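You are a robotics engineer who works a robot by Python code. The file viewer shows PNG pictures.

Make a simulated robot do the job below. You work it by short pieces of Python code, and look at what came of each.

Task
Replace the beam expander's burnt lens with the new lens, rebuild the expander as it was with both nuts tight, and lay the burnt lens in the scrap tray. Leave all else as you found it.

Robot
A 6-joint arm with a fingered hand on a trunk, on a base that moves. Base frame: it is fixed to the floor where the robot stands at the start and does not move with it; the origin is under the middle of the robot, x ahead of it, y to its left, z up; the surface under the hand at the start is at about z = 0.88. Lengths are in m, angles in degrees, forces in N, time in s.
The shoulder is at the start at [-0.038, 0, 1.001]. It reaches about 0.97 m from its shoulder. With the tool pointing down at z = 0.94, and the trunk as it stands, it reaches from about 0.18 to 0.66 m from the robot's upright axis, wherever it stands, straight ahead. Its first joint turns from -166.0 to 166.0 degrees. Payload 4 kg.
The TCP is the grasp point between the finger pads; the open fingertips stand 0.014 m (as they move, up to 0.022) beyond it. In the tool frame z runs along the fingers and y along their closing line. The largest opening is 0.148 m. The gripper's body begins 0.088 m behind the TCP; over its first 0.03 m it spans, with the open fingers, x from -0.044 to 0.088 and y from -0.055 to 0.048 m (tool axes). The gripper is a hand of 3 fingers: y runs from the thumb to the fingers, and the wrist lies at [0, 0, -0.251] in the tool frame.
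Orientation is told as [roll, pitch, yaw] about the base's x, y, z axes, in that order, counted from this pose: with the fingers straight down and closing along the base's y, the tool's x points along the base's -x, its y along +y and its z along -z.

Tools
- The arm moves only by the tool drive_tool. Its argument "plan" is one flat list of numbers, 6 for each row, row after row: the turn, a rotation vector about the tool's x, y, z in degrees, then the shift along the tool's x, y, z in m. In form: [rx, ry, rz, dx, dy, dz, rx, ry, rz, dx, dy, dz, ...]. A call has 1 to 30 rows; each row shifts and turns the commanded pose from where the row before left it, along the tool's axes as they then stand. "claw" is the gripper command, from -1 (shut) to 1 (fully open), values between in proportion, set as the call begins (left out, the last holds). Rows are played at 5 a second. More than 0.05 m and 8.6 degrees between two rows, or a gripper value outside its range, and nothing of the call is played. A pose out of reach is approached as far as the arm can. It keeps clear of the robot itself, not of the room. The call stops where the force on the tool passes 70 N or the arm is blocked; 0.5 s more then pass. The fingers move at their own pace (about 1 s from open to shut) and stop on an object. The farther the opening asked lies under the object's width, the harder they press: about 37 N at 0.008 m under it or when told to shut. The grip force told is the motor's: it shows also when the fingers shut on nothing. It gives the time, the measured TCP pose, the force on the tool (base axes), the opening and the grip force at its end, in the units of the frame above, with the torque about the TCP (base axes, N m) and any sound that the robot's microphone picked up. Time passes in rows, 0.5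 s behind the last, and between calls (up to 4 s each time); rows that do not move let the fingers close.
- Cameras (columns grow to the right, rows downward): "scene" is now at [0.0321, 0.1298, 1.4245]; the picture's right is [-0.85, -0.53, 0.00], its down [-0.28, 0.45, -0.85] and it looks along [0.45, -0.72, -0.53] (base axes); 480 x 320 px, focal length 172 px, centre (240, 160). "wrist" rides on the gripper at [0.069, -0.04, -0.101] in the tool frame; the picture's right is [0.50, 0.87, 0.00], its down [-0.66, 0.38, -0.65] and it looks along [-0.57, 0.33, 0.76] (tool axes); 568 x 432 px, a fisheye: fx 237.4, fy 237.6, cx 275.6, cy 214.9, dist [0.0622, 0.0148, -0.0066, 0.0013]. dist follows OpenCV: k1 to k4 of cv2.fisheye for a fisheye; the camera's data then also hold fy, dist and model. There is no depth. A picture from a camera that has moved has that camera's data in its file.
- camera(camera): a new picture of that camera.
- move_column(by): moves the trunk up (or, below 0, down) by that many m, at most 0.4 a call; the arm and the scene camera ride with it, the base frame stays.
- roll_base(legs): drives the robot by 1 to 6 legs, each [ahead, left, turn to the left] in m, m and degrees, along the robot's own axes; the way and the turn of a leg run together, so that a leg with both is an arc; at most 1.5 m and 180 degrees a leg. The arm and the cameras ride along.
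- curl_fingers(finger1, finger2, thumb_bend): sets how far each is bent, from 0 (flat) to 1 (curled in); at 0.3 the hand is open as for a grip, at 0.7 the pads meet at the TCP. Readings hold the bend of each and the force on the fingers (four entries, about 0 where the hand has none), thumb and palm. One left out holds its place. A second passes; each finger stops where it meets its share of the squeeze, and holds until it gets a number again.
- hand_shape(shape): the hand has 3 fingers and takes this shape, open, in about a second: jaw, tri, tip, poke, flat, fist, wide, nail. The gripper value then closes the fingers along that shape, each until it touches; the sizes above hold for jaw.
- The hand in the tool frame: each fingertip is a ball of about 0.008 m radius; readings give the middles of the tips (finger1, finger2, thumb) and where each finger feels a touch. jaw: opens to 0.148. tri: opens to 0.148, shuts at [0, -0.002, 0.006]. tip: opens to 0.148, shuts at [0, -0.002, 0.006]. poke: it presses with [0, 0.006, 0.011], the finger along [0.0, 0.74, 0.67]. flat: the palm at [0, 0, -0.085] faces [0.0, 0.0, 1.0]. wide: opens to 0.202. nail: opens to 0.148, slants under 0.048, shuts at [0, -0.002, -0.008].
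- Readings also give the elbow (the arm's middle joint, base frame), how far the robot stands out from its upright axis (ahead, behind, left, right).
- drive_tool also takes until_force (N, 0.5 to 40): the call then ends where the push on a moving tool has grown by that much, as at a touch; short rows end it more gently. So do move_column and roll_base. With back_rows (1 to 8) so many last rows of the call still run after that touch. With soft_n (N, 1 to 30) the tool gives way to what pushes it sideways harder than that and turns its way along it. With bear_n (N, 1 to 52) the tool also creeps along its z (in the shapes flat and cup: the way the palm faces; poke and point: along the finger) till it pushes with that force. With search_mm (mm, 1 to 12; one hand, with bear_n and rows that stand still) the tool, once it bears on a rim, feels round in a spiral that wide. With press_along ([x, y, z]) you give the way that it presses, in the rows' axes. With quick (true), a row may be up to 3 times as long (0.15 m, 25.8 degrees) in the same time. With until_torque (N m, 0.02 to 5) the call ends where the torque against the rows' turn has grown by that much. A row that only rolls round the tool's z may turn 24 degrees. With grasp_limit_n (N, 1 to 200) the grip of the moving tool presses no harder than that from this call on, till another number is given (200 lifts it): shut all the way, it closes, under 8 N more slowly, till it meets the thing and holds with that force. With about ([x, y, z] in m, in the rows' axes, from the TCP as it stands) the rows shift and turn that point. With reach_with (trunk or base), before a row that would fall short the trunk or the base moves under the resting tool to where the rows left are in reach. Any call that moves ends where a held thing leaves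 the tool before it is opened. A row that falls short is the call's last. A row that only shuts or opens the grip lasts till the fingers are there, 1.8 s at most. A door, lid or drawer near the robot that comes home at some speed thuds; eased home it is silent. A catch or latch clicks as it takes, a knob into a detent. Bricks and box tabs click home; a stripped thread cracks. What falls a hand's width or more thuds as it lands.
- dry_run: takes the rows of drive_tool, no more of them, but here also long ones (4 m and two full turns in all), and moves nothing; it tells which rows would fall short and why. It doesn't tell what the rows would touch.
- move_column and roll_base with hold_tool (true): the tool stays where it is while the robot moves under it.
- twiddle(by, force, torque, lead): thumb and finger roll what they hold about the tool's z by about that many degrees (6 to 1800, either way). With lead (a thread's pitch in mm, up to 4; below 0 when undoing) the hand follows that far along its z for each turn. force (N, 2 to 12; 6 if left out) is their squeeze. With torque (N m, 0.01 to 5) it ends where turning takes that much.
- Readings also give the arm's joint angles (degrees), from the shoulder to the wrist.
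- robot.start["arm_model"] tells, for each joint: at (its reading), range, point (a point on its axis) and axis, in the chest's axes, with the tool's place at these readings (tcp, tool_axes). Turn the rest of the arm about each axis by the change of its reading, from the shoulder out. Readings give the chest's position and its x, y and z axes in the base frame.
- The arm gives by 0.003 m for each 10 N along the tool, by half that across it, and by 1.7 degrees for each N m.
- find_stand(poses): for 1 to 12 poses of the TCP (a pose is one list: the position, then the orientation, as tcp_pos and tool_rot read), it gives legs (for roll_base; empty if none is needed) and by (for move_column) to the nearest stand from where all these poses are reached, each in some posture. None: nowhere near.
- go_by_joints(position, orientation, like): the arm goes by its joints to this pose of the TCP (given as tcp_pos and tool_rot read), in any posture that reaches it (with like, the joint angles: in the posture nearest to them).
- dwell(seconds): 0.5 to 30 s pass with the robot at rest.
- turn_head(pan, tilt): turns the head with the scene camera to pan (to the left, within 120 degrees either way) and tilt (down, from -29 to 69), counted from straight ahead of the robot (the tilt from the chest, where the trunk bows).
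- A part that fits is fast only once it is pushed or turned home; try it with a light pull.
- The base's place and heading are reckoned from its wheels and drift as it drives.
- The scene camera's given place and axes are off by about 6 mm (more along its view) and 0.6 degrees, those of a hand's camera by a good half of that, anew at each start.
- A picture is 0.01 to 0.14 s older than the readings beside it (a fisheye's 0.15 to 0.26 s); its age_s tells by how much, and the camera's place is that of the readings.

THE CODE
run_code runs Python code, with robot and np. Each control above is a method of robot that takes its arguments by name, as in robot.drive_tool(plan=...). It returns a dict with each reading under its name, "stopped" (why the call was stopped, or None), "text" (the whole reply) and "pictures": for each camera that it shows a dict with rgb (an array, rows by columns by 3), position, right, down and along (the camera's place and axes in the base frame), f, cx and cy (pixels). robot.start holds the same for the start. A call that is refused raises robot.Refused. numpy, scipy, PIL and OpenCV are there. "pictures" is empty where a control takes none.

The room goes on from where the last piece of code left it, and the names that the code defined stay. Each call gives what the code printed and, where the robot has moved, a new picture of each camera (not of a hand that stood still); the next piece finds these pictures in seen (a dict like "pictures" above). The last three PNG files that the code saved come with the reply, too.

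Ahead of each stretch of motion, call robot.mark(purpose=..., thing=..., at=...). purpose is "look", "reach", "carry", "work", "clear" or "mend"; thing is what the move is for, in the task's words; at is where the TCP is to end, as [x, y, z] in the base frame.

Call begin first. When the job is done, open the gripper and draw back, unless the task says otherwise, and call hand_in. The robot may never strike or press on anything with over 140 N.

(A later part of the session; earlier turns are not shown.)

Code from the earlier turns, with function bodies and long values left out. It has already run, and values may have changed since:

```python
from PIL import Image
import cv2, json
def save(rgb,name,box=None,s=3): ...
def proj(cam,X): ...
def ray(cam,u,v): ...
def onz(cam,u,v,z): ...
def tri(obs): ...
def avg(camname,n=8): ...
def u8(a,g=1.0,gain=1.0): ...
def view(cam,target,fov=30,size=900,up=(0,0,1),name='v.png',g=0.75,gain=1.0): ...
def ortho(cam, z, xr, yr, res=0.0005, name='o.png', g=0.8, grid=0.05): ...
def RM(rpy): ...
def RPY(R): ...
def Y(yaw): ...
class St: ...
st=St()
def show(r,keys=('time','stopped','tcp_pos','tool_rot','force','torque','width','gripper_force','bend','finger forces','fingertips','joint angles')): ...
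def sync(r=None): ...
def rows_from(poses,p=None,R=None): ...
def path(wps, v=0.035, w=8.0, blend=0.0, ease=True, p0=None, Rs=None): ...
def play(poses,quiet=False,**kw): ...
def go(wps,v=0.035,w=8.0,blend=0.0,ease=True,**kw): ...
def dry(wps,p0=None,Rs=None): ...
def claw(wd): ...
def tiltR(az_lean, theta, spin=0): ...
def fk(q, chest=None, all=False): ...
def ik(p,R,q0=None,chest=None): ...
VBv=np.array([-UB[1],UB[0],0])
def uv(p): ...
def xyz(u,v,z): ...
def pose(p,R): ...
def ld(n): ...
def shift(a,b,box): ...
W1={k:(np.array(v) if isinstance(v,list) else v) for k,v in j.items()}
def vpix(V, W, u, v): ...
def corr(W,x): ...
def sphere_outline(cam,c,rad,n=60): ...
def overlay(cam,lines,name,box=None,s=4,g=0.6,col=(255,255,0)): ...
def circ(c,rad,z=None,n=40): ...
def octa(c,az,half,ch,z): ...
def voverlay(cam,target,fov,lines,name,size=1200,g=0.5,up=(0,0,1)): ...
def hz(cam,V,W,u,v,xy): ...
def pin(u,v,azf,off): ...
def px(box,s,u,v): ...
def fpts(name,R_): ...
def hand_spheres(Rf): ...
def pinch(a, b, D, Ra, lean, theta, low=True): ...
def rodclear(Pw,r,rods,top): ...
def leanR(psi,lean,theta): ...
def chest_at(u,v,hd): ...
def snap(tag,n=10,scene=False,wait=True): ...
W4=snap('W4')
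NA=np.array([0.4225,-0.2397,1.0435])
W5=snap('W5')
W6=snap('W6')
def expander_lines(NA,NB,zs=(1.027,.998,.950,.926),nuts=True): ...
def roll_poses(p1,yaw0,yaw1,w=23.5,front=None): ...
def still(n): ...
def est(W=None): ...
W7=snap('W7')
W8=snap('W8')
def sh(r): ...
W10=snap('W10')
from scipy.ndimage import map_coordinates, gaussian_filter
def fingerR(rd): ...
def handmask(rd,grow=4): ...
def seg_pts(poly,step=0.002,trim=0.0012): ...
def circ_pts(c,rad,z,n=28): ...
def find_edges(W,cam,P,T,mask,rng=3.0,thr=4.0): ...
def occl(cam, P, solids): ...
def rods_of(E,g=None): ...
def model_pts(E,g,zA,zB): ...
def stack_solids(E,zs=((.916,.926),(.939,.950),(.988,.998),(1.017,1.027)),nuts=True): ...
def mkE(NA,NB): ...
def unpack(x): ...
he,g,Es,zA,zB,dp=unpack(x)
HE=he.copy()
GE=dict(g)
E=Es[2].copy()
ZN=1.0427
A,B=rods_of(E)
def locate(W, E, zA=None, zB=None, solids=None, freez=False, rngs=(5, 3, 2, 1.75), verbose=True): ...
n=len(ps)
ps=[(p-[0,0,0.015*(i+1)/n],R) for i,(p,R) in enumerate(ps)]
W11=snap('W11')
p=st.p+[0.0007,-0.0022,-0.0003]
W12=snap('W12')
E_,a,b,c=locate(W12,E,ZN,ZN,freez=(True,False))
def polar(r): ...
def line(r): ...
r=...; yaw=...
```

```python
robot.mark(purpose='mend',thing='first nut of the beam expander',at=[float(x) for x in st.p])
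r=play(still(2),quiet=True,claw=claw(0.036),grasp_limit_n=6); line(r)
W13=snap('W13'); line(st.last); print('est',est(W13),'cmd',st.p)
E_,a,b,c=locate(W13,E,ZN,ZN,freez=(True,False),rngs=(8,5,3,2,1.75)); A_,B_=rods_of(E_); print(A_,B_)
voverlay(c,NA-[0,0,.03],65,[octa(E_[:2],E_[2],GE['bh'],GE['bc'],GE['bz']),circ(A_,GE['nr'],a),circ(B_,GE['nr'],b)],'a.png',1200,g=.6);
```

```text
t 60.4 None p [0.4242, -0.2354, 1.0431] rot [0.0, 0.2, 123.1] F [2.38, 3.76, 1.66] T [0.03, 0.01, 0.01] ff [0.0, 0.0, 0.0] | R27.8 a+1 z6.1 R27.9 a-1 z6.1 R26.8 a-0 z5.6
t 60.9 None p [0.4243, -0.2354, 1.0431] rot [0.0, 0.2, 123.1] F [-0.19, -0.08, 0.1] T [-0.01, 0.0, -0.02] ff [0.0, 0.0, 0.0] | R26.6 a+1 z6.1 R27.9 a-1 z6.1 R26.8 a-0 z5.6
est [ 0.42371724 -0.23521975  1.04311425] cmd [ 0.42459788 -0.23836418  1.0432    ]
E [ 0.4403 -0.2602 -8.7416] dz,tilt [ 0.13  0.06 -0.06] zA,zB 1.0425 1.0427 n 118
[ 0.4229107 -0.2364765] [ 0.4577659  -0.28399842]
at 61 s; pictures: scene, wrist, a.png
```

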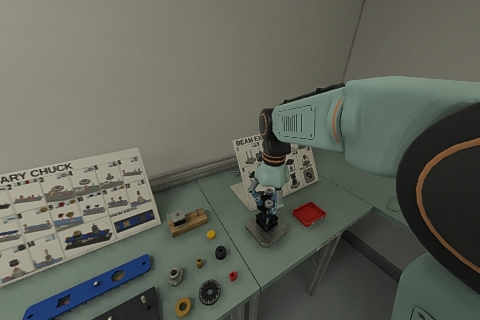

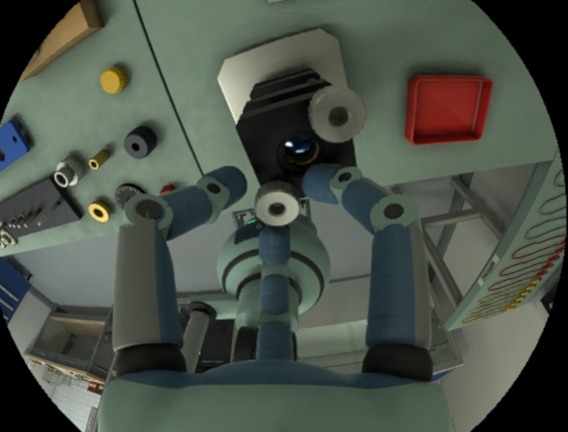

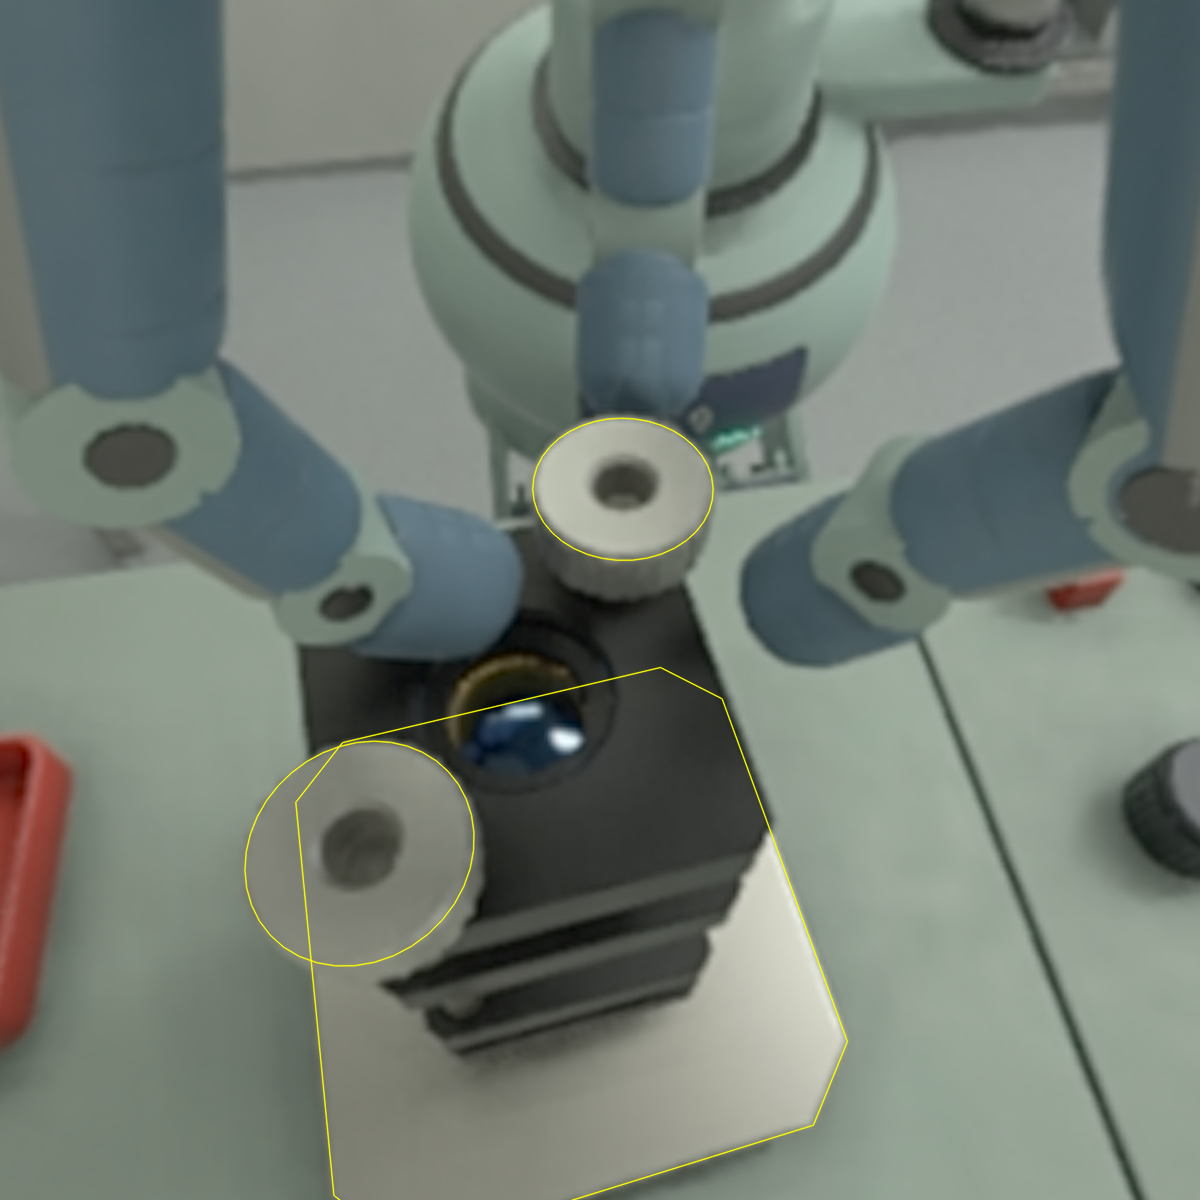

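```python
robot.mark(purpose='work',thing='first nut of the beam expander',at=[float(x) for x in st.p])
p=st.p+[-0.0003,-0.001,0]
r=play([(p,st.R)]*2,quiet=True,claw=-1,grasp_limit_n=6); line(r)
r=play(still(2),quiet=True); line(r)
r=play([(st.p,Y(yaw+k*6)) for k in (1,2,3)],quiet=True); yaw+=18; line(r)
```

```text
t 61.8 None p [0.4226, -0.2396, 1.0435] rot [0.0, 0.2, 123.1] F [0.5, -0.8, 0.7] T [-0.03, 0.03, 0.01] ff [2.2, 1.2, 1.2] | R17.1 a+3 z6.7 R19.6 a-2 z6.8 R21.1 a+1 z6.7
t 62.3 None p [0.4241, -0.2383, 1.0427] rot [-0.1, 0.2, 123.1] F [0.56, 0.59, 0.02] T [0.02, 0.0, -0.03] ff [3.5, 4.9, 5.8] | R17.2 a+1 z5.6 R18.6 a-2 z5.8 R19.0 a-1 z6.7
t 63.4 None p [0.4241, -0.2376, 1.0422] rot [0.3, 0.2, 140.9] F [0.7, 0.5, -0.4] T [0.03, 0.03, -0.18] ff [6.1, 7.2, 7.7] | R17.7 a+8 z6.0 R19.5 a+11 z6.5 R19.0 a-1 z6.7
at 63 s; pictures: scene, wrist
```

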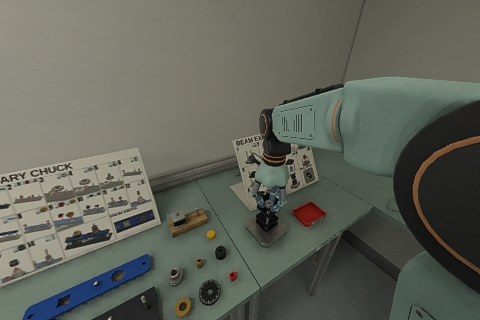

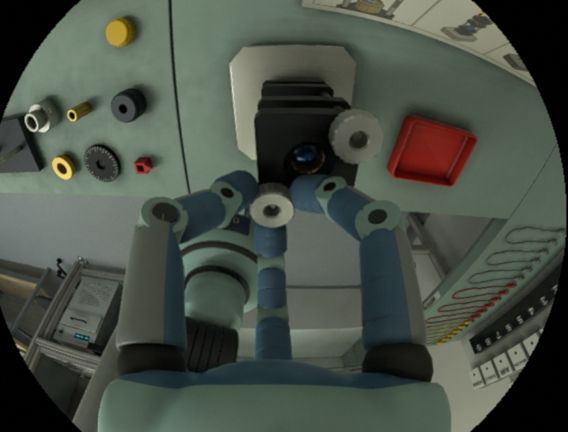

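```python
Wa=snap('Wa',16); line(st.last)
r=play([(st.p,Y(yaw+k*2.5)) for k in (1,2)],quiet=True); yaw+=5; line(r)
Wb=snap('Wb',16); line(st.last)
def band(W,z0=0.001,z1=0.009):
    E_,a,b,c=locate(W,E,ZN,ZN,freez=(True,False)); A_,B_=rods_of(E_)
    az=np.degrees(np.arctan2(*(c['position'][:2]-A_)[::-1])); out=[]
    for ctr,top in((A_,a),(B_,b)):
        az=np.degrees(np.arctan2(*(c['position'][:2]-ctr)[::-1])); t=np.arange(-60,60,0.25)+np.round(az/30)*30
        Tt,Z=np.meshgrid(np.radians(t),np.linspace(top+.002,top-.013,120)); X=np.stack([ctr[0]+.0125*np.cos(Tt),ctr[1]+.0125*np.sin(Tt),Z],-1)
        m=proj(c,X).astype(np.float32); im=cv2.remap(W['rgb'].astype(np.float32),m[...,0],m[...,1],cv2.INTER_CUBIC).mean(2); out.append((t,im))
    return out
def bandimg(Ws_,name):
    rows=[]
    for W in Ws_:
        t,im=band(W)[0]; d=im-gaussian_filter(im,(0,25)); d=gaussian_filter(d,(8,0))
        rows.append(np.clip(np.r_[im*1.3,128+d*25],0,255)); print(t[0],t[-1])
    Image.fromarray(cv2.resize(np.concatenate(rows).astype(np.uint8),None,fx=2.5,fy=2)).save(name)
bandimg([Wa,Wb],'a.png')
Image.fromarray(np.concatenate([cv2.resize(u8(W['rgb'],.6)[175:240,235:315],None,fx=9,fy=9,interpolation=cv2.INTER_CUBIC) for W in(Wa,Wb)],1)).save('b.png')
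```

```text
t 63.9 None p [0.4241, -0.2375, 1.0422] rot [0.3, 0.2, 140.8] F [-0.16, 0.67, 0.06] T [0.07, 0.03, -0.16] ff [6.4, 7.3, 7.7] | R17.7 a+8 z6.0 R17.9 a+5 z6.6 R19.0 a-1 z6.7
t 64.5 None p [0.4241, -0.2376, 1.0432] rot [0.3, 0.2, 145.7] F [0.5, 1.5, 0.7] T [0.01, 0.02, -0.19] ff [6.0, 7.5, 7.0] | R17.3 a-0 z5.6 R20.0 a+7 z6.0 R17.5 a+1 z6.1
t 65.0 None p [0.4241, -0.2376, 1.0432] rot [0.3, 0.2, 145.7] F [0.73, 0.92, -0.29] T [-0.02, 0.0, -0.17] ff [6.1, 7.5, 7.0] | R17.3 a-0 z5.6 R20.0 a+7 z6.0 R17.5 a+1 z6.1
E [ 0.44   -0.2607 -8.8181] dz,tilt [-0.51  0.09  0.05] zA,zB 1.0429 1.0427 n 120
-60.0 59.75
E [ 0.4401 -0.2606 -8.7832] dz,tilt [-0.88  0.05  0.07] zA,zB 1.0425 1.0427 n 120
-60.0 59.75
at 65 s; pictures: scene, wrist, a.png, b.png
```

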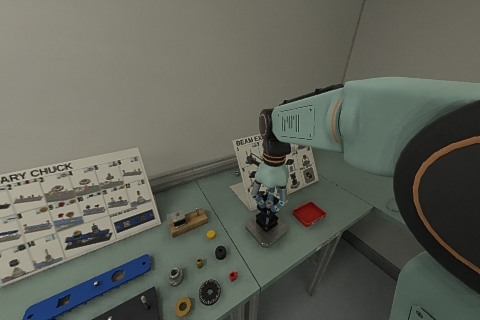

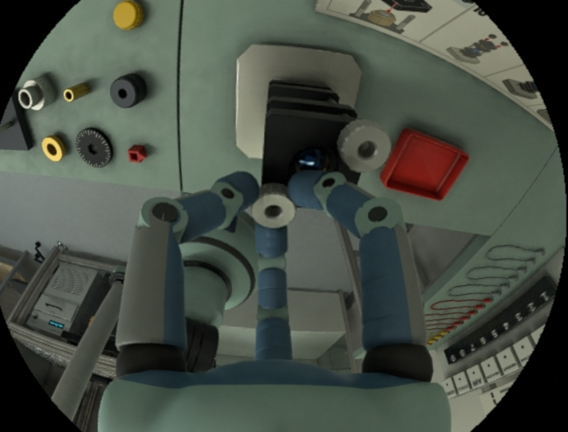

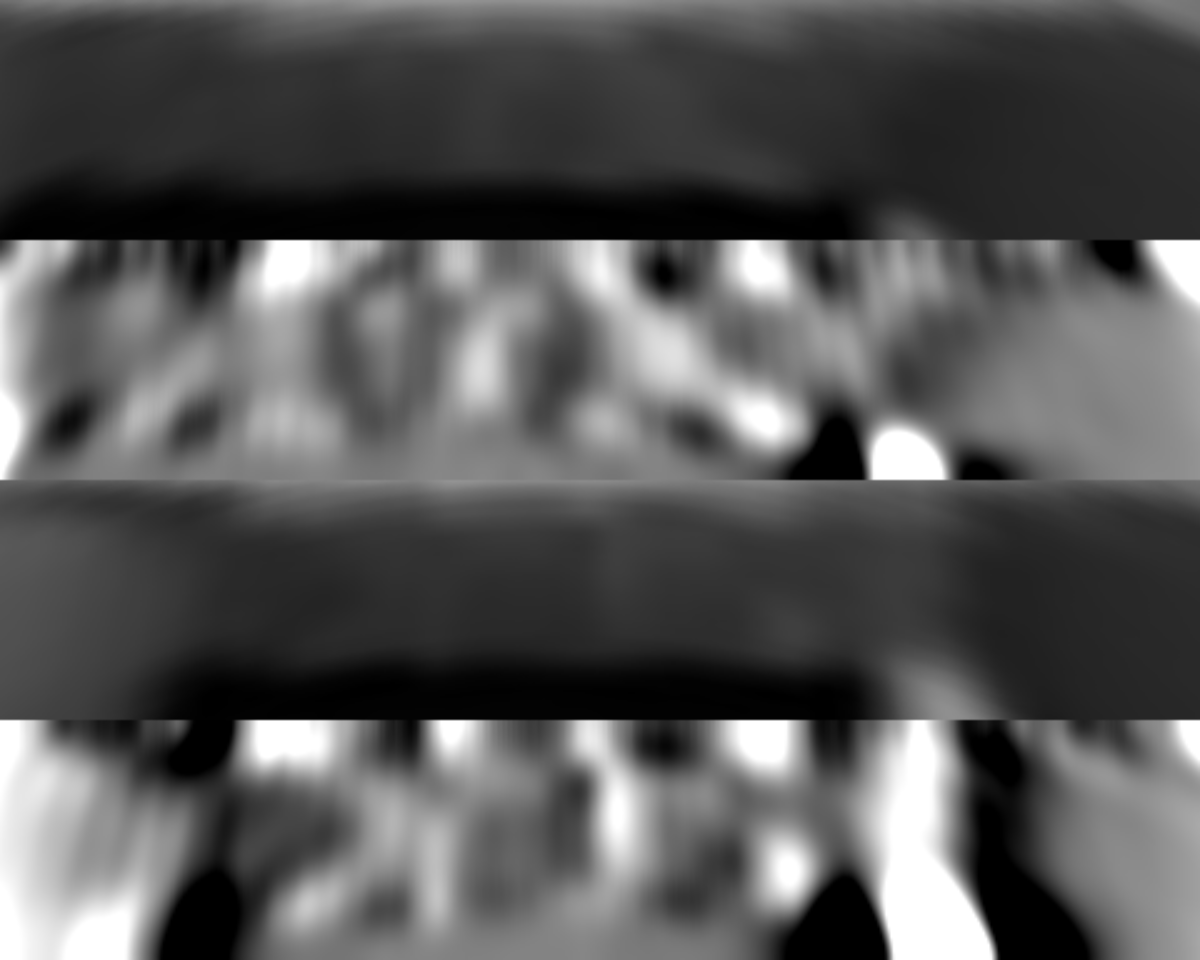

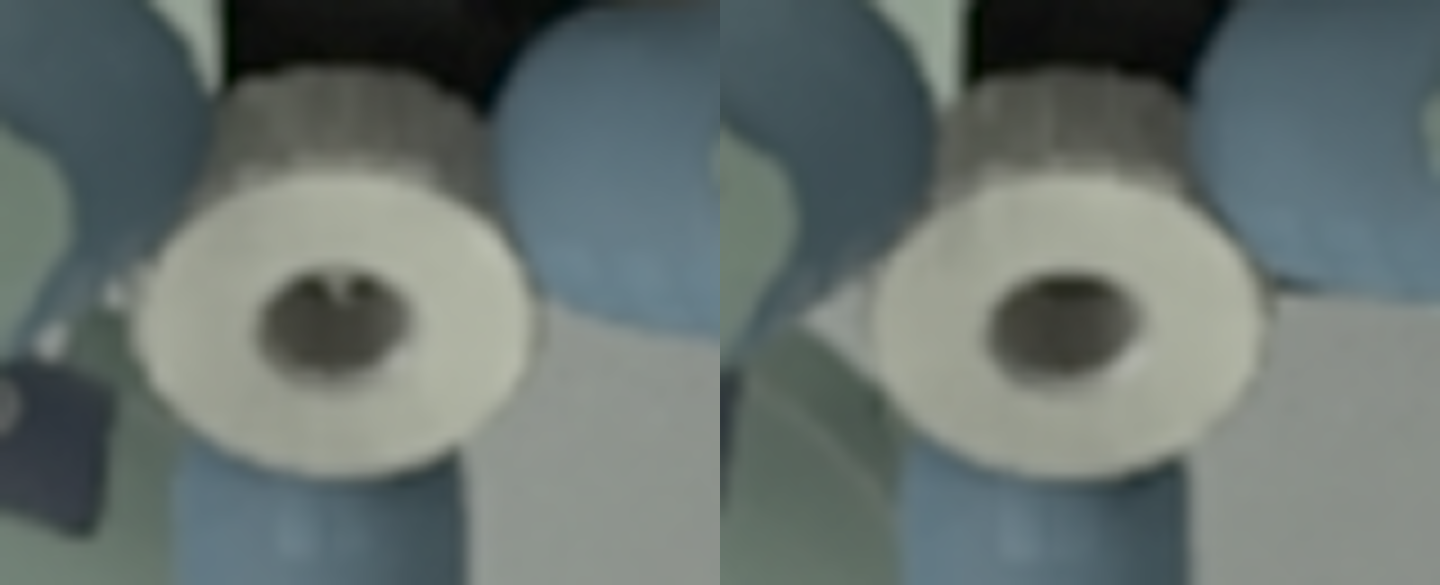

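```python
def knurl(W,E,which=0,Ns=(24,),ZA=None,ret=False):
    E_,a,b,c=locate(W,E,ZA or ZN,ZN,freez=(True,False),rngs=(6,3,2,1.75),verbose=False); ctr=rods_of(E_)[which]; top=(a,b)[which]
    az=np.degrees(np.arctan2(*(c['position'][:2]-ctr)[::-1])); t=az+np.arange(-42,42,0.5); out=[]
    def prof(z0,z1):
        Tt,Z=np.meshgrid(np.radians(t),np.linspace(top+z0,top+z1,12)); X=np.stack([ctr[0]+.0125*np.cos(Tt),ctr[1]+.0125*np.sin(Tt),Z],-1)
        m=proj(c,X); im=map_coordinates(W['rgb'].mean(2),[m[...,1],m[...,0]],order=3).mean(0); return im-gaussian_filter(im,14)
    for z0,z1 in((.001,-.001),(-.002,-.008),(-.009,-.0115)):
        d=prof(z0,z1)*np.hanning(len(t))
        out.append([(d*np.exp(1j*N*np.radians(t-E_[2]))).sum()/len(t)*4 for N in Ns])
    return np.array(out),E_,a
Ns=(18,20,22,24,26,28,30,32,36)
for nm,W,Ex in (('W4',W4,Es[0]),('W5',W5,Es[0]),('W6',W6,Es[1]),('W7',W7,Es[1]),('W8',W8,Es[1]),('W10',W10,E),('W11',W11,E),('W12',W12,E),('W13',W13,E),('Wa',Wa,E),('Wb',Wb,E)):
    o,E_,a=knurl(W,Ex,0,Ns); ob,_,_=knurl(W,Ex,1,Ns)
    f=lambda o:' '.join('%4.1f@%5.1f'%(abs(z),np.degrees(np.angle(z))/24%15) for z in o[:,3])
    print(nm,'A',f(o),'| B',f(ob),'| best N',[Ns[i] for i in np.abs(o).argmax(1)],'az %.1f zA %.4f'%(E_[2],a))
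```

```text
W4 A 10.3@  8.2  1.1@ 10.3  4.5@  7.7 | B  8.8@  9.1  1.0@  3.0  1.2@  8.4 | best N [24, 22, 24] az -14.0 zA 1.0434
W5 A 10.4@  8.0  0.5@  6.7  2.3@  8.2 | B  7.0@  9.2  1.0@  4.1  1.0@  8.2 | best N [24, 28, 22] az -13.9 zA 1.0425
W6 A  4.3@  8.7  2.6@  6.2  4.4@ 10.2 | B  4.9@  5.8  0.4@  1.2  0.6@ 14.8 | best N [26, 24, 24] az -14.2 zA 1.0432
W7 A  2.6@ 11.8  1.0@ 10.8  1.3@  9.7 | B  1.0@  7.5  2.4@  7.1  6.8@  7.2 | best N [22, 24, 26] az -13.9 zA 1.0440
W8 A  3.1@ 10.2  0.4@ 10.2  1.1@  8.3 | B  1.1@  7.5  1.8@  6.7  6.4@  7.4 | best N [22, 28, 22] az -14.2 zA 1.0424
W10 A  1.2@  7.3  1.5@  2.8  3.1@  5.2 | B  4.0@  8.3  0.9@  8.6  3.8@  7.9 | best N [32, 24, 22] az -9.9 zA 1.0428
W11 A  0.6@  4.2  1.8@  9.7  1.3@  9.2 | B  2.3@  7.8  2.0@  8.0  8.8@  7.5 | best N [36, 26, 26] az -9.4 zA 1.0443
W12 A  4.2@  9.1  0.6@ 10.8  1.6@  9.2 | B  1.7@  7.1  1.7@  7.1  8.5@  7.8 | best N [24, 28, 24] az -9.4 zA 1.0429
W13 A  2.7@  7.3  0.5@ 12.1  1.8@  7.5 | B  4.1@  7.1  1.4@  6.7  7.1@  7.0 | best N [24, 32, 24] az -8.7 zA 1.0425
Wa A  3.6@  8.7  1.0@ 13.0  1.7@  9.6 | B  5.0@  8.1  1.4@  5.8  6.7@  8.9 | best N [24, 18, 22] az -8.8 zA 1.0429
Wb A  3.8@  8.9  1.0@ 11.4  2.0@  9.1 | B  5.9@  8.5  1.2@  5.5  4.4@  8.2 | best N [24, 18, 24] az -8.8 zA 1.0425
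at 65 s; pictures: none, as the robot has not moved
```

```python
PLL=np.array([0.5385,-0.2865,0.883]); PTL=np.array([0.6975,-0.341,1.141]); pr=-VBv
def poster(W,name,xr=(0,0.45),yr=(0,0.31),res=0.0003):
    c=corr(W,HE); upv=(PTL-PLL); upv-=pr*(upv@pr); upv/=np.linalg.norm(upv)
    X,Yy=np.meshgrid(np.arange(*xr,res),np.arange(yr[1],yr[0],-res)); P=PLL+X[...,None]*pr+Yy[...,None]*upv
    m=proj(c,P).astype(np.float32); Image.fromarray(u8(cv2.remap(W['rgb'].astype(np.float32),m[...,0],m[...,1],cv2.INTER_CUBIC),.8)).save(name)
poster(W6,'a.png'); poster(W1,'b.png'); poster(W10,'c.png',(0,.25),(0,.2),.0002)
```

```text
at 65 s; pictures: a.png, b.png, c.png
```

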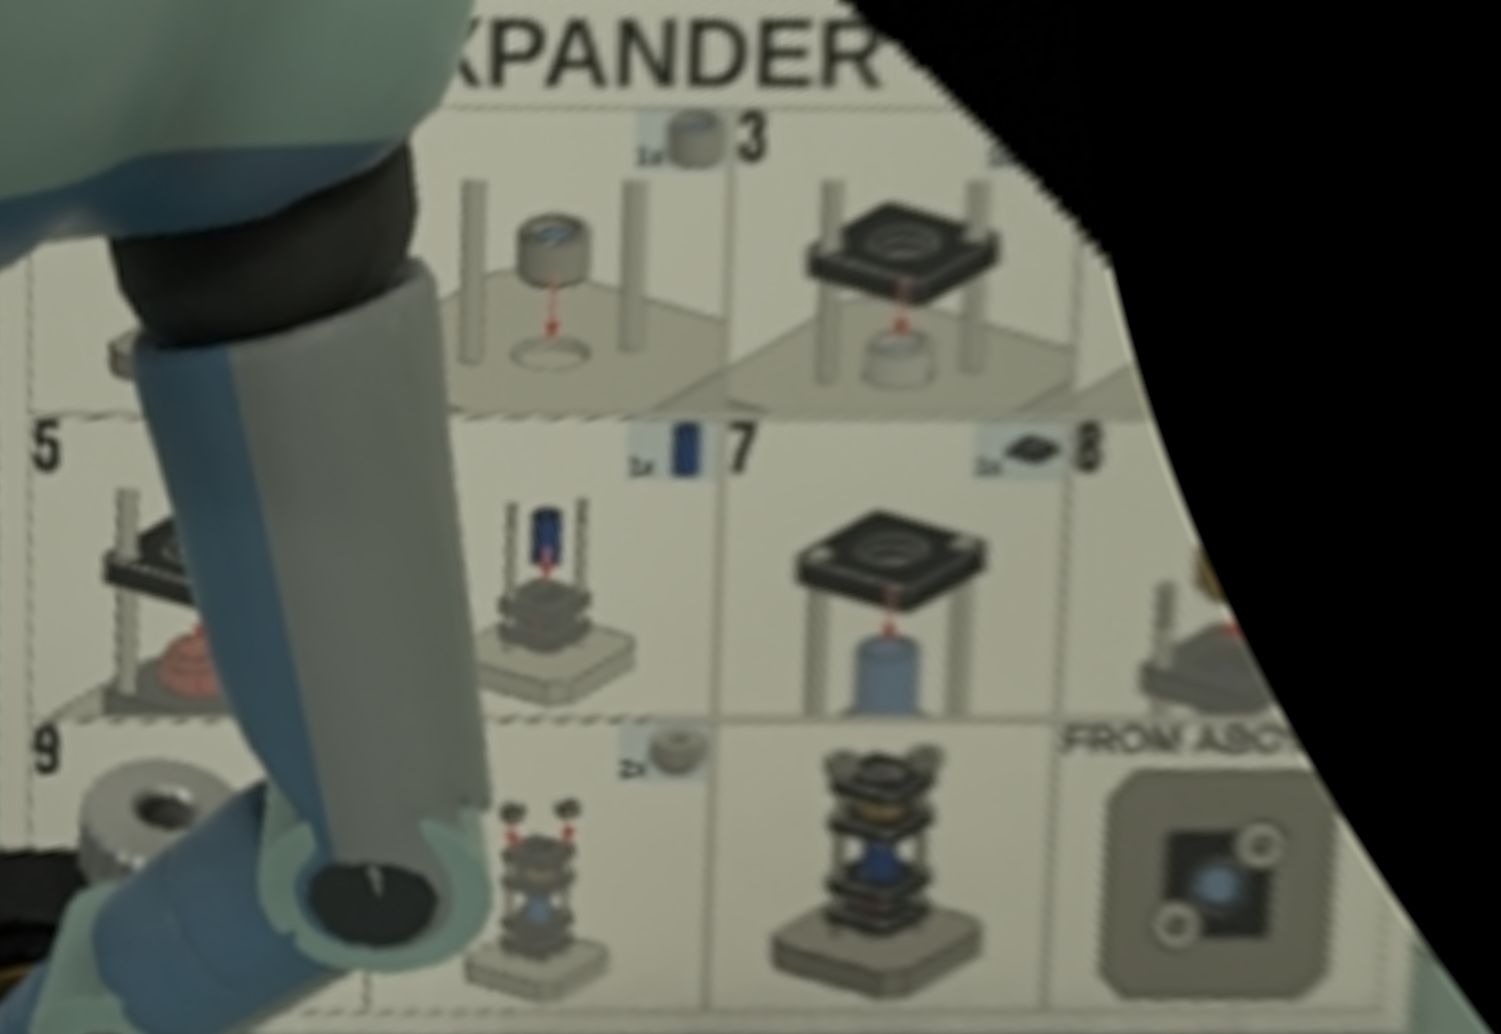

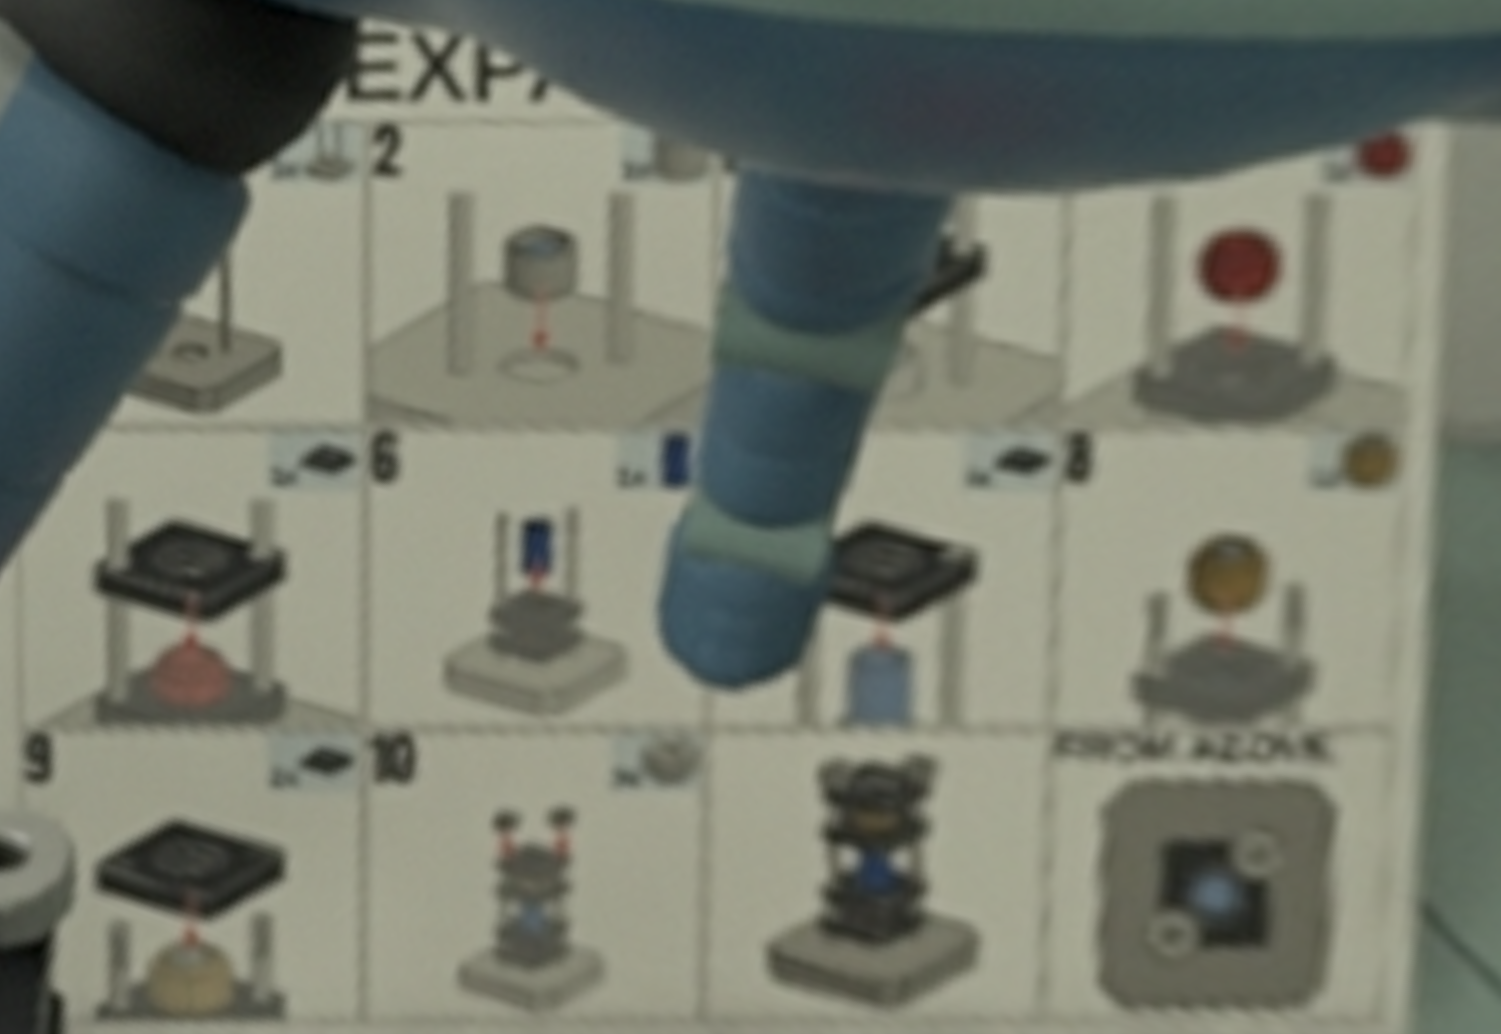

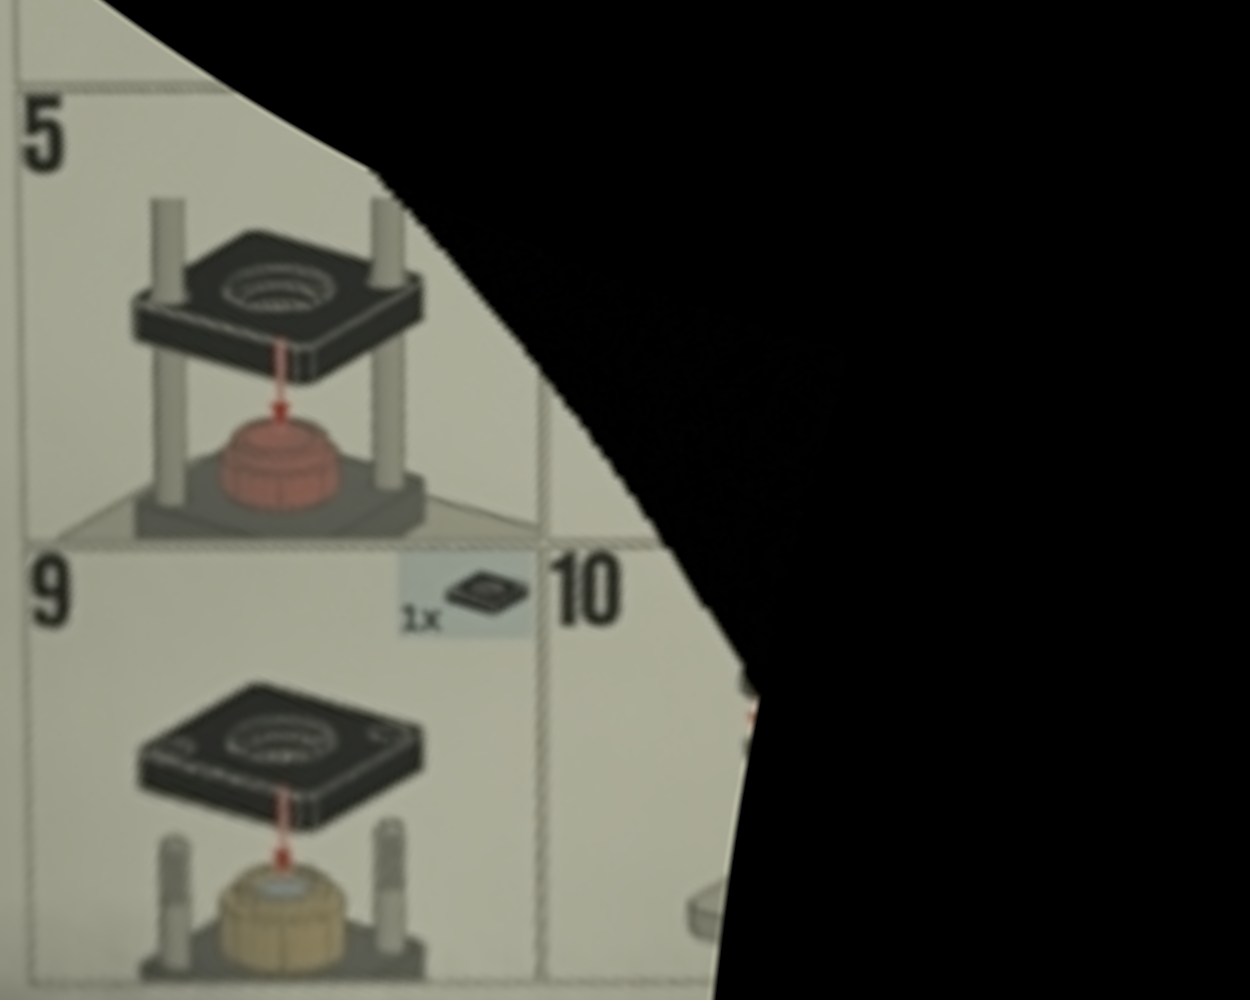

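```python
r=play(still(2),quiet=True,claw=claw(0.031),grasp_limit_n=200); line(r)
r=robot.twiddle(by=-52,force=12,torque=0.6); st.last=r; print(r['text'])
Wc1=snap('Wc1',16); line(st.last)
o,E_,a=knurl(Wc1,E,0,Ns); ob,_,_=knurl(Wc1,E,1,Ns); print('A',f(o),'| B',f(ob),E_,a)
```

```text
t 66.1 None p [0.424, -0.2378, 1.0432] rot [0.3, 0.2, 146.0] F [0.21, 0.22, 0.19] T [0.01, -0.01, -0.02] ff [0.0, 0.0, 0.0] | R22.6 a-3 z5.0 R23.3 a+4 z6.1 R22.5 a-1 z6.6
time: 73.3
tcp_pos: [0.4243, -0.2383, 1.0432]
tool_rot: [0.2, 0.2, -161.7]
force: [0.6, 0.2, 0.6]
mean force: [-1.11, -0.85, 0.31]
torque: [0.01, 0.04, 0.0]
width: 0.0278
gripper_force: 0.0
shape: tip
bend: [0.62, 0.64, 0.63]
finger forces: [0.4, 0.1, 0.0, 0.0, 0.0, 0.0]
fingertips: [[0.0174, 0.0169, 0.0058], [-0.0196, 0.0072, 0.0054], [-0.0002, -0.0225, 0.0066]]
joint angles: [17.8, -5.5, 0.0, 103.6, 3.6, 70.8, 38.2]
elbow: [0.139, -0.0504, 1.3689]
trunk travel left (down, up): [-0.15, 0.167]
robot x, y, heading: [0.0995, -0.0429, -14.7]
stands out: [0.426, 0.316, 0.366, 0.26]
chest position: [0.0356, -0.0227, 1.0076]
chest axes: [[0.9476, -0.2521, -0.196], [0.2571, 0.9664, 0.0], [0.1894, -0.0504, 0.9806]]
head pan, tilt: [-30.0, 30.1]
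fingers rolled: -52.0
strokes: 1
t 73.8 None p [0.4242, -0.2383, 1.0432] rot [0.2, 0.2, -161.7] F [-0.34, -0.05, -0.05] T [0.01, -0.02, 0.0] ff [0.3, 0.1, 0.1] | R24.3 a+14 z5.8 R20.9 a+10 z5.4 R22.5 a-1 z6.6
A  7.0@  9.4  2.7@ 12.6  4.3@  8.3 | B  0.3@  5.4  0.1@  7.9  0.0@ 14.7 [ 0.44077644 -0.26192977 -8.79900836] 1.0434707849988858
at 74 s; pictures: scene, wrist
```

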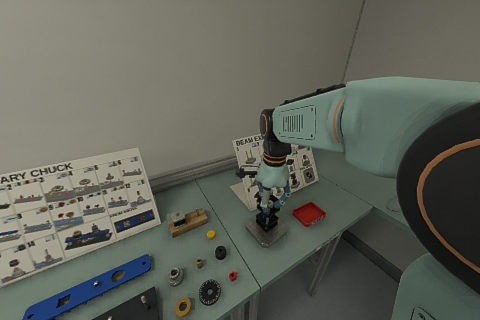

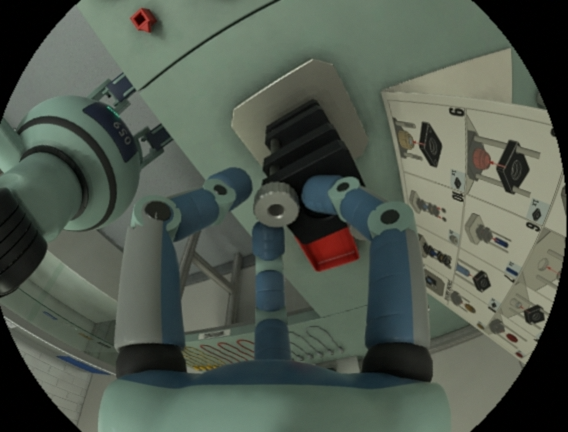

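```python
yaw=-161.7; st.R=Y(yaw)
r=play(still(2),quiet=True,claw=claw(0.034)); line(r)
r=play(still(2),quiet=True,claw=-1,grasp_limit_n=6); line(r)
r=play([(st.p,Y(yaw+k*5.5)) for k in (1,2)],quiet=True); yaw+=11; line(r)
r=play([(st.p,Y(yaw+k*5.5)) for k in (1,2)],quiet=True); yaw+=11; line(r)
Wc2=snap('Wc2',16); line(st.last)
o,E_,a=knurl(Wc2,E,0,Ns); ob,_,_=knurl(Wc2,E,1,Ns); print('A',f(o),'| B',f(ob),E_,a)
```

```text
t 74.6 None p [0.4243, -0.2383, 1.0431] rot [0.2, 0.2, -161.7] F [0.02, -0.1, 0.01] T [-0.03, 0.0, -0.03] ff [0.0, 0.1, 0.0] | R25.1 a+3 z6.5 R25.3 a+3 z6.6 R26.0 a-0 z6.0
t 76.1 None p [0.4247, -0.2385, 1.0436] rot [0.2, 0.2, -161.7] F [0.28, -0.33, 0.26] T [-0.03, -0.02, -0.02] ff [4.3, 3.3, 3.0] | R20.2 a+1 z6.3 R19.7 a+1 z6.5 R17.9 a-1 z5.7
t 77.0 None p [0.4247, -0.2383, 1.0434] rot [0.2, 0.3, -151.1] F [0.0, 0.3, 0.2] T [0.01, -0.04, -0.06] ff [3.5, 3.9, 3.4] | R19.8 a+3 z6.0 R18.9 a+7 z6.1 R17.9 a-1 z5.7
t 77.9 None p [0.4226, -0.2369, 1.0408] rot [0.3, 0.3, -140.1] F [-0.9, -0.9, 0.9] T [-0.01, -0.01, -0.08] ff [5.7, 4.7, 5.0] | R18.3 a+5 z5.8 R17.8 a+2 z4.9 R18.8 a+1 z5.1
t 78.4 None p [0.4226, -0.2368, 1.0408] rot [0.2, 0.3, -140.1] F [0.12, -1.13, 0.69] T [0.02, -0.02, -0.1] ff [5.8, 4.1, 5.2] | R18.1 a+2 z6.5 R19.2 a-3 z4.4 R19.0 a-1 z5.6
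A  7.9@  7.8  1.5@ 10.8  2.5@  8.4 | B  5.5@  8.0  0.9@  2.7  2.5@  7.9 [ 0.44218899 -0.26079252 -8.75097552] 1.0427424841494926
at 78 s; pictures: scene, wrist
```

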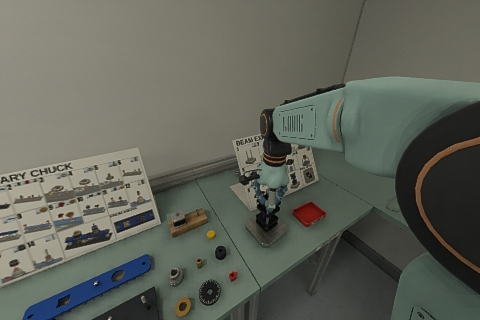

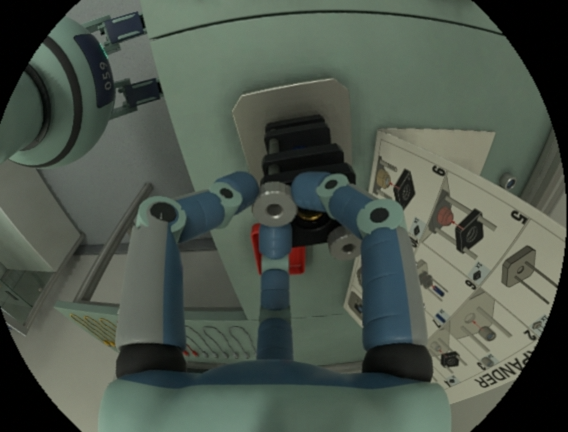

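```python
E=np.array([0.4410,-0.2608,-8.77])
r=play(still(2),quiet=True,claw=claw(0.032)); line(r)
r=play(still(2),quiet=True,claw=-1,grasp_limit_n=200); line(r)
Wd=snap('Wd',10); line(st.last); print(st.last['gripper_force'],st.last['touch'],est(Wd),st.p)
E_,a,b,c=locate(Wd,E,ZN,ZN,freez=(True,False)); print(rods_of(E_))
save(u8(Wd['rgb'],.6),'a.png',(190,140,370,290),7)
```

```text
t 79.4 None p [0.4226, -0.2364, 1.0405] rot [0.2, 0.3, -140.0] F [-0.09, -0.4, 0.41] T [0.0, -0.03, 0.02] ff [0.1, 0.0, 0.0] | R22.6 a+2 z6.0 R21.6 a-1 z4.6 R22.9 a+1 z5.8
t 80.7 None p [0.4226, -0.238, 1.0415] rot [0.2, 0.2, -139.9] F [-0.2, -0.45, 0.42] T [-0.01, -0.05, 0.05] ff [33.1, 32.3, 34.6] | R17.8 a+3 z4.4 R17.6 a-2 z4.7 R16.7 a-1 z4.2
t 81.2 None p [0.4227, -0.238, 1.0415] rot [0.2, 0.2, -139.9] F [-1.55, -0.6, -0.07] T [0.0, -0.03, 0.03] ff [32.7, 32.2, 34.6] | R17.8 a+3 z4.4 R17.6 a-2 z4.7 R16.7 a-1 z4.2
36.8 [[0.0114, 0.0073, 0.0054], [-0.0109, 0.0062, 0.0046], [0.0004, -0.0135, 0.0045]] [ 0.42308424 -0.2379663   1.04123741] [ 0.42429788 -0.23936418  1.0432    ]
E [ 0.4414 -0.2612 -8.7995] dz,tilt [-0.04  0.01 -0.01] zA,zB 1.0426 1.0427 n 90
(array([ 0.42403921, -0.23739194]), array([ 0.45884642, -0.28494903]))
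at 81 s; pictures: scene, wrist, a.png
```

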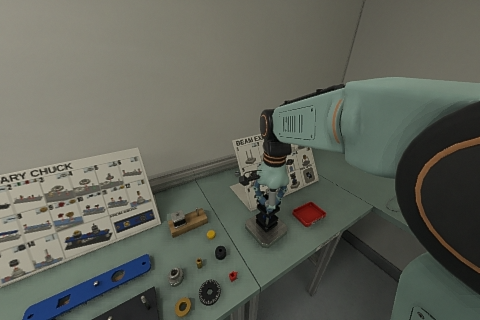

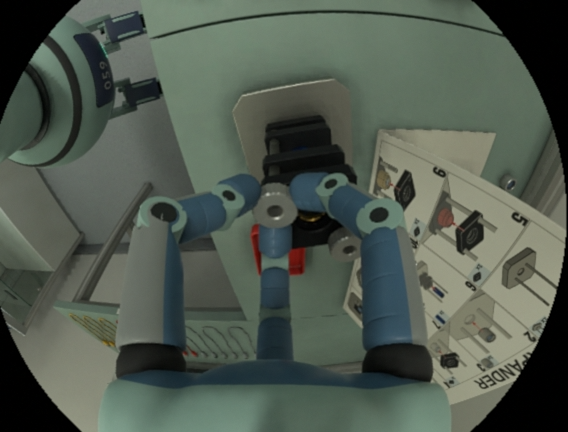

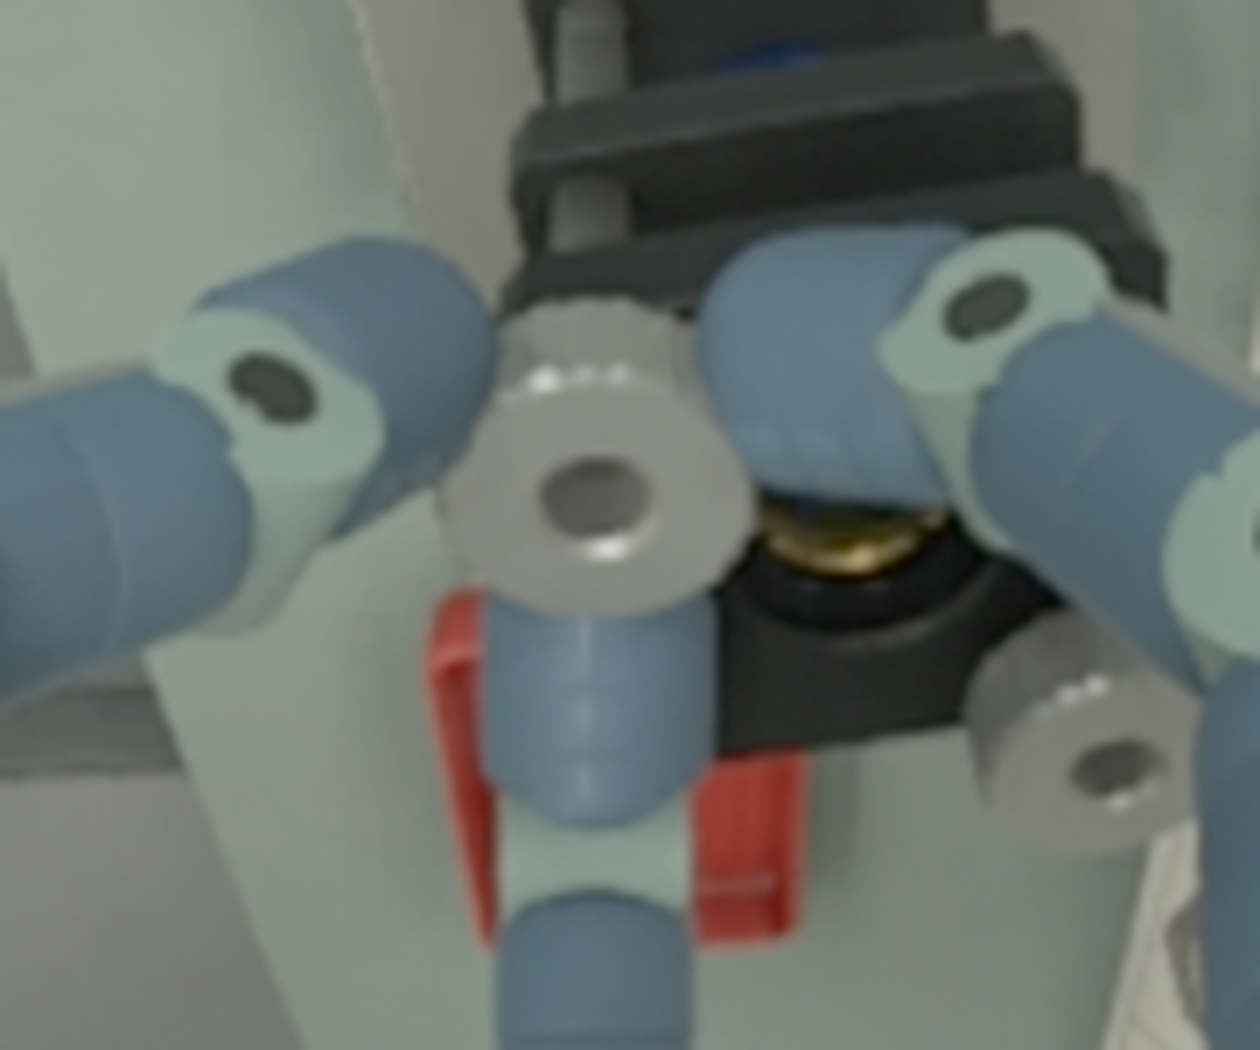

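```python
def zt(r): return np.array(r['fingertips'])[:,2]
for i in range(5):
    r=play([(st.p,Y(yaw+k*2)) for k in (1,2)],quiet=True); yaw+=4; line(r)
    if abs(r['torque'][2])>0.6 or np.hypot(*r['force'][:2])>7 or zt(r).min()<0.0028: break
if zt(r).min()<0.0028 or np.hypot(*r['force'][:2])>7:
    r=play(still(2),quiet=True,claw=claw(0.032)); line(r)
We=snap('We',16); line(st.last)
o,E_,a=knurl(We,E,0,Ns); ob,_,_=knurl(We,E,1,Ns); print('A',f(o),'| B',f(ob),E_,a)
save(u8(We['rgb'],.6),'a.png',(190,140,370,290),7)
```

```text
t 82.4 None p [0.4228, -0.2377, 1.0416] rot [0.2, 0.2, -135.9] F [0.9, -0.9, -1.7] T [0.01, 0.01, -0.08] ff [33.1, 34.7, 32.7] | R16.7 a+8 z5.2 R16.8 a+3 z4.7 R16.7 a-1 z4.2
t 83.1 None p [0.4229, -0.2377, 1.0418] rot [0.2, 0.2, -132.4] F [1.9, 1.4, -5.9] T [-0.03, 0.01, -0.17] ff [32.1, 34.5, 32.8] | R16.9 a+9 z4.7 R17.3 a+5 z4.6 R16.7 a-1 z4.2
t 84.0 None p [0.4243, -0.2381, 1.0413] rot [0.2, -0.1, -128.2] F [1.6, 1.7, -4.3] T [0.0, 0.0, -0.3] ff [33.1, 36.0, 35.1] | R17.5 a+14 z5.3 R17.4 a+9 z4.5 R16.7 a-1 z4.2
t 84.8 None p [0.4239, -0.2378, 1.0414] rot [0.3, 0.0, -124.4] F [2.3, 1.2, -3.1] T [0.0, -0.01, -0.39] ff [34.8, 37.9, 33.9] | R17.0 a+10 z5.2 R18.3 a+8 z5.5 R16.7 a-1 z4.2
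t 85.6 None p [0.4214, -0.2378, 1.0426] rot [0.2, 0.0, -120.6] F [-0.2, 0.4, -1.7] T [0.01, -0.02, -0.42] ff [38.6, 34.1, 32.7] | R17.7 a+9 z5.3 R16.4 a+13 z5.3 R15.9 a+1 z4.0
t 86.1 None p [0.4221, -0.2384, 1.0417] rot [0.2, 0.0, -120.5] F [-1.07, -1.65, -2.25] T [0.01, -0.03, -0.36] ff [38.6, 32.8, 30.6] | R18.5 a+6 z5.4 R17.0 a+7 z4.9 R15.9 a+1 z4.0
A 10.9@  8.9  0.1@  6.4  2.2@  8.0 | B  3.3@  9.5  2.1@  4.8  1.0@  8.3 [ 0.44002359 -0.26207997 -8.7111977 ] 1.0427132596358284
at 86 s; pictures: scene, wrist, a.png
```

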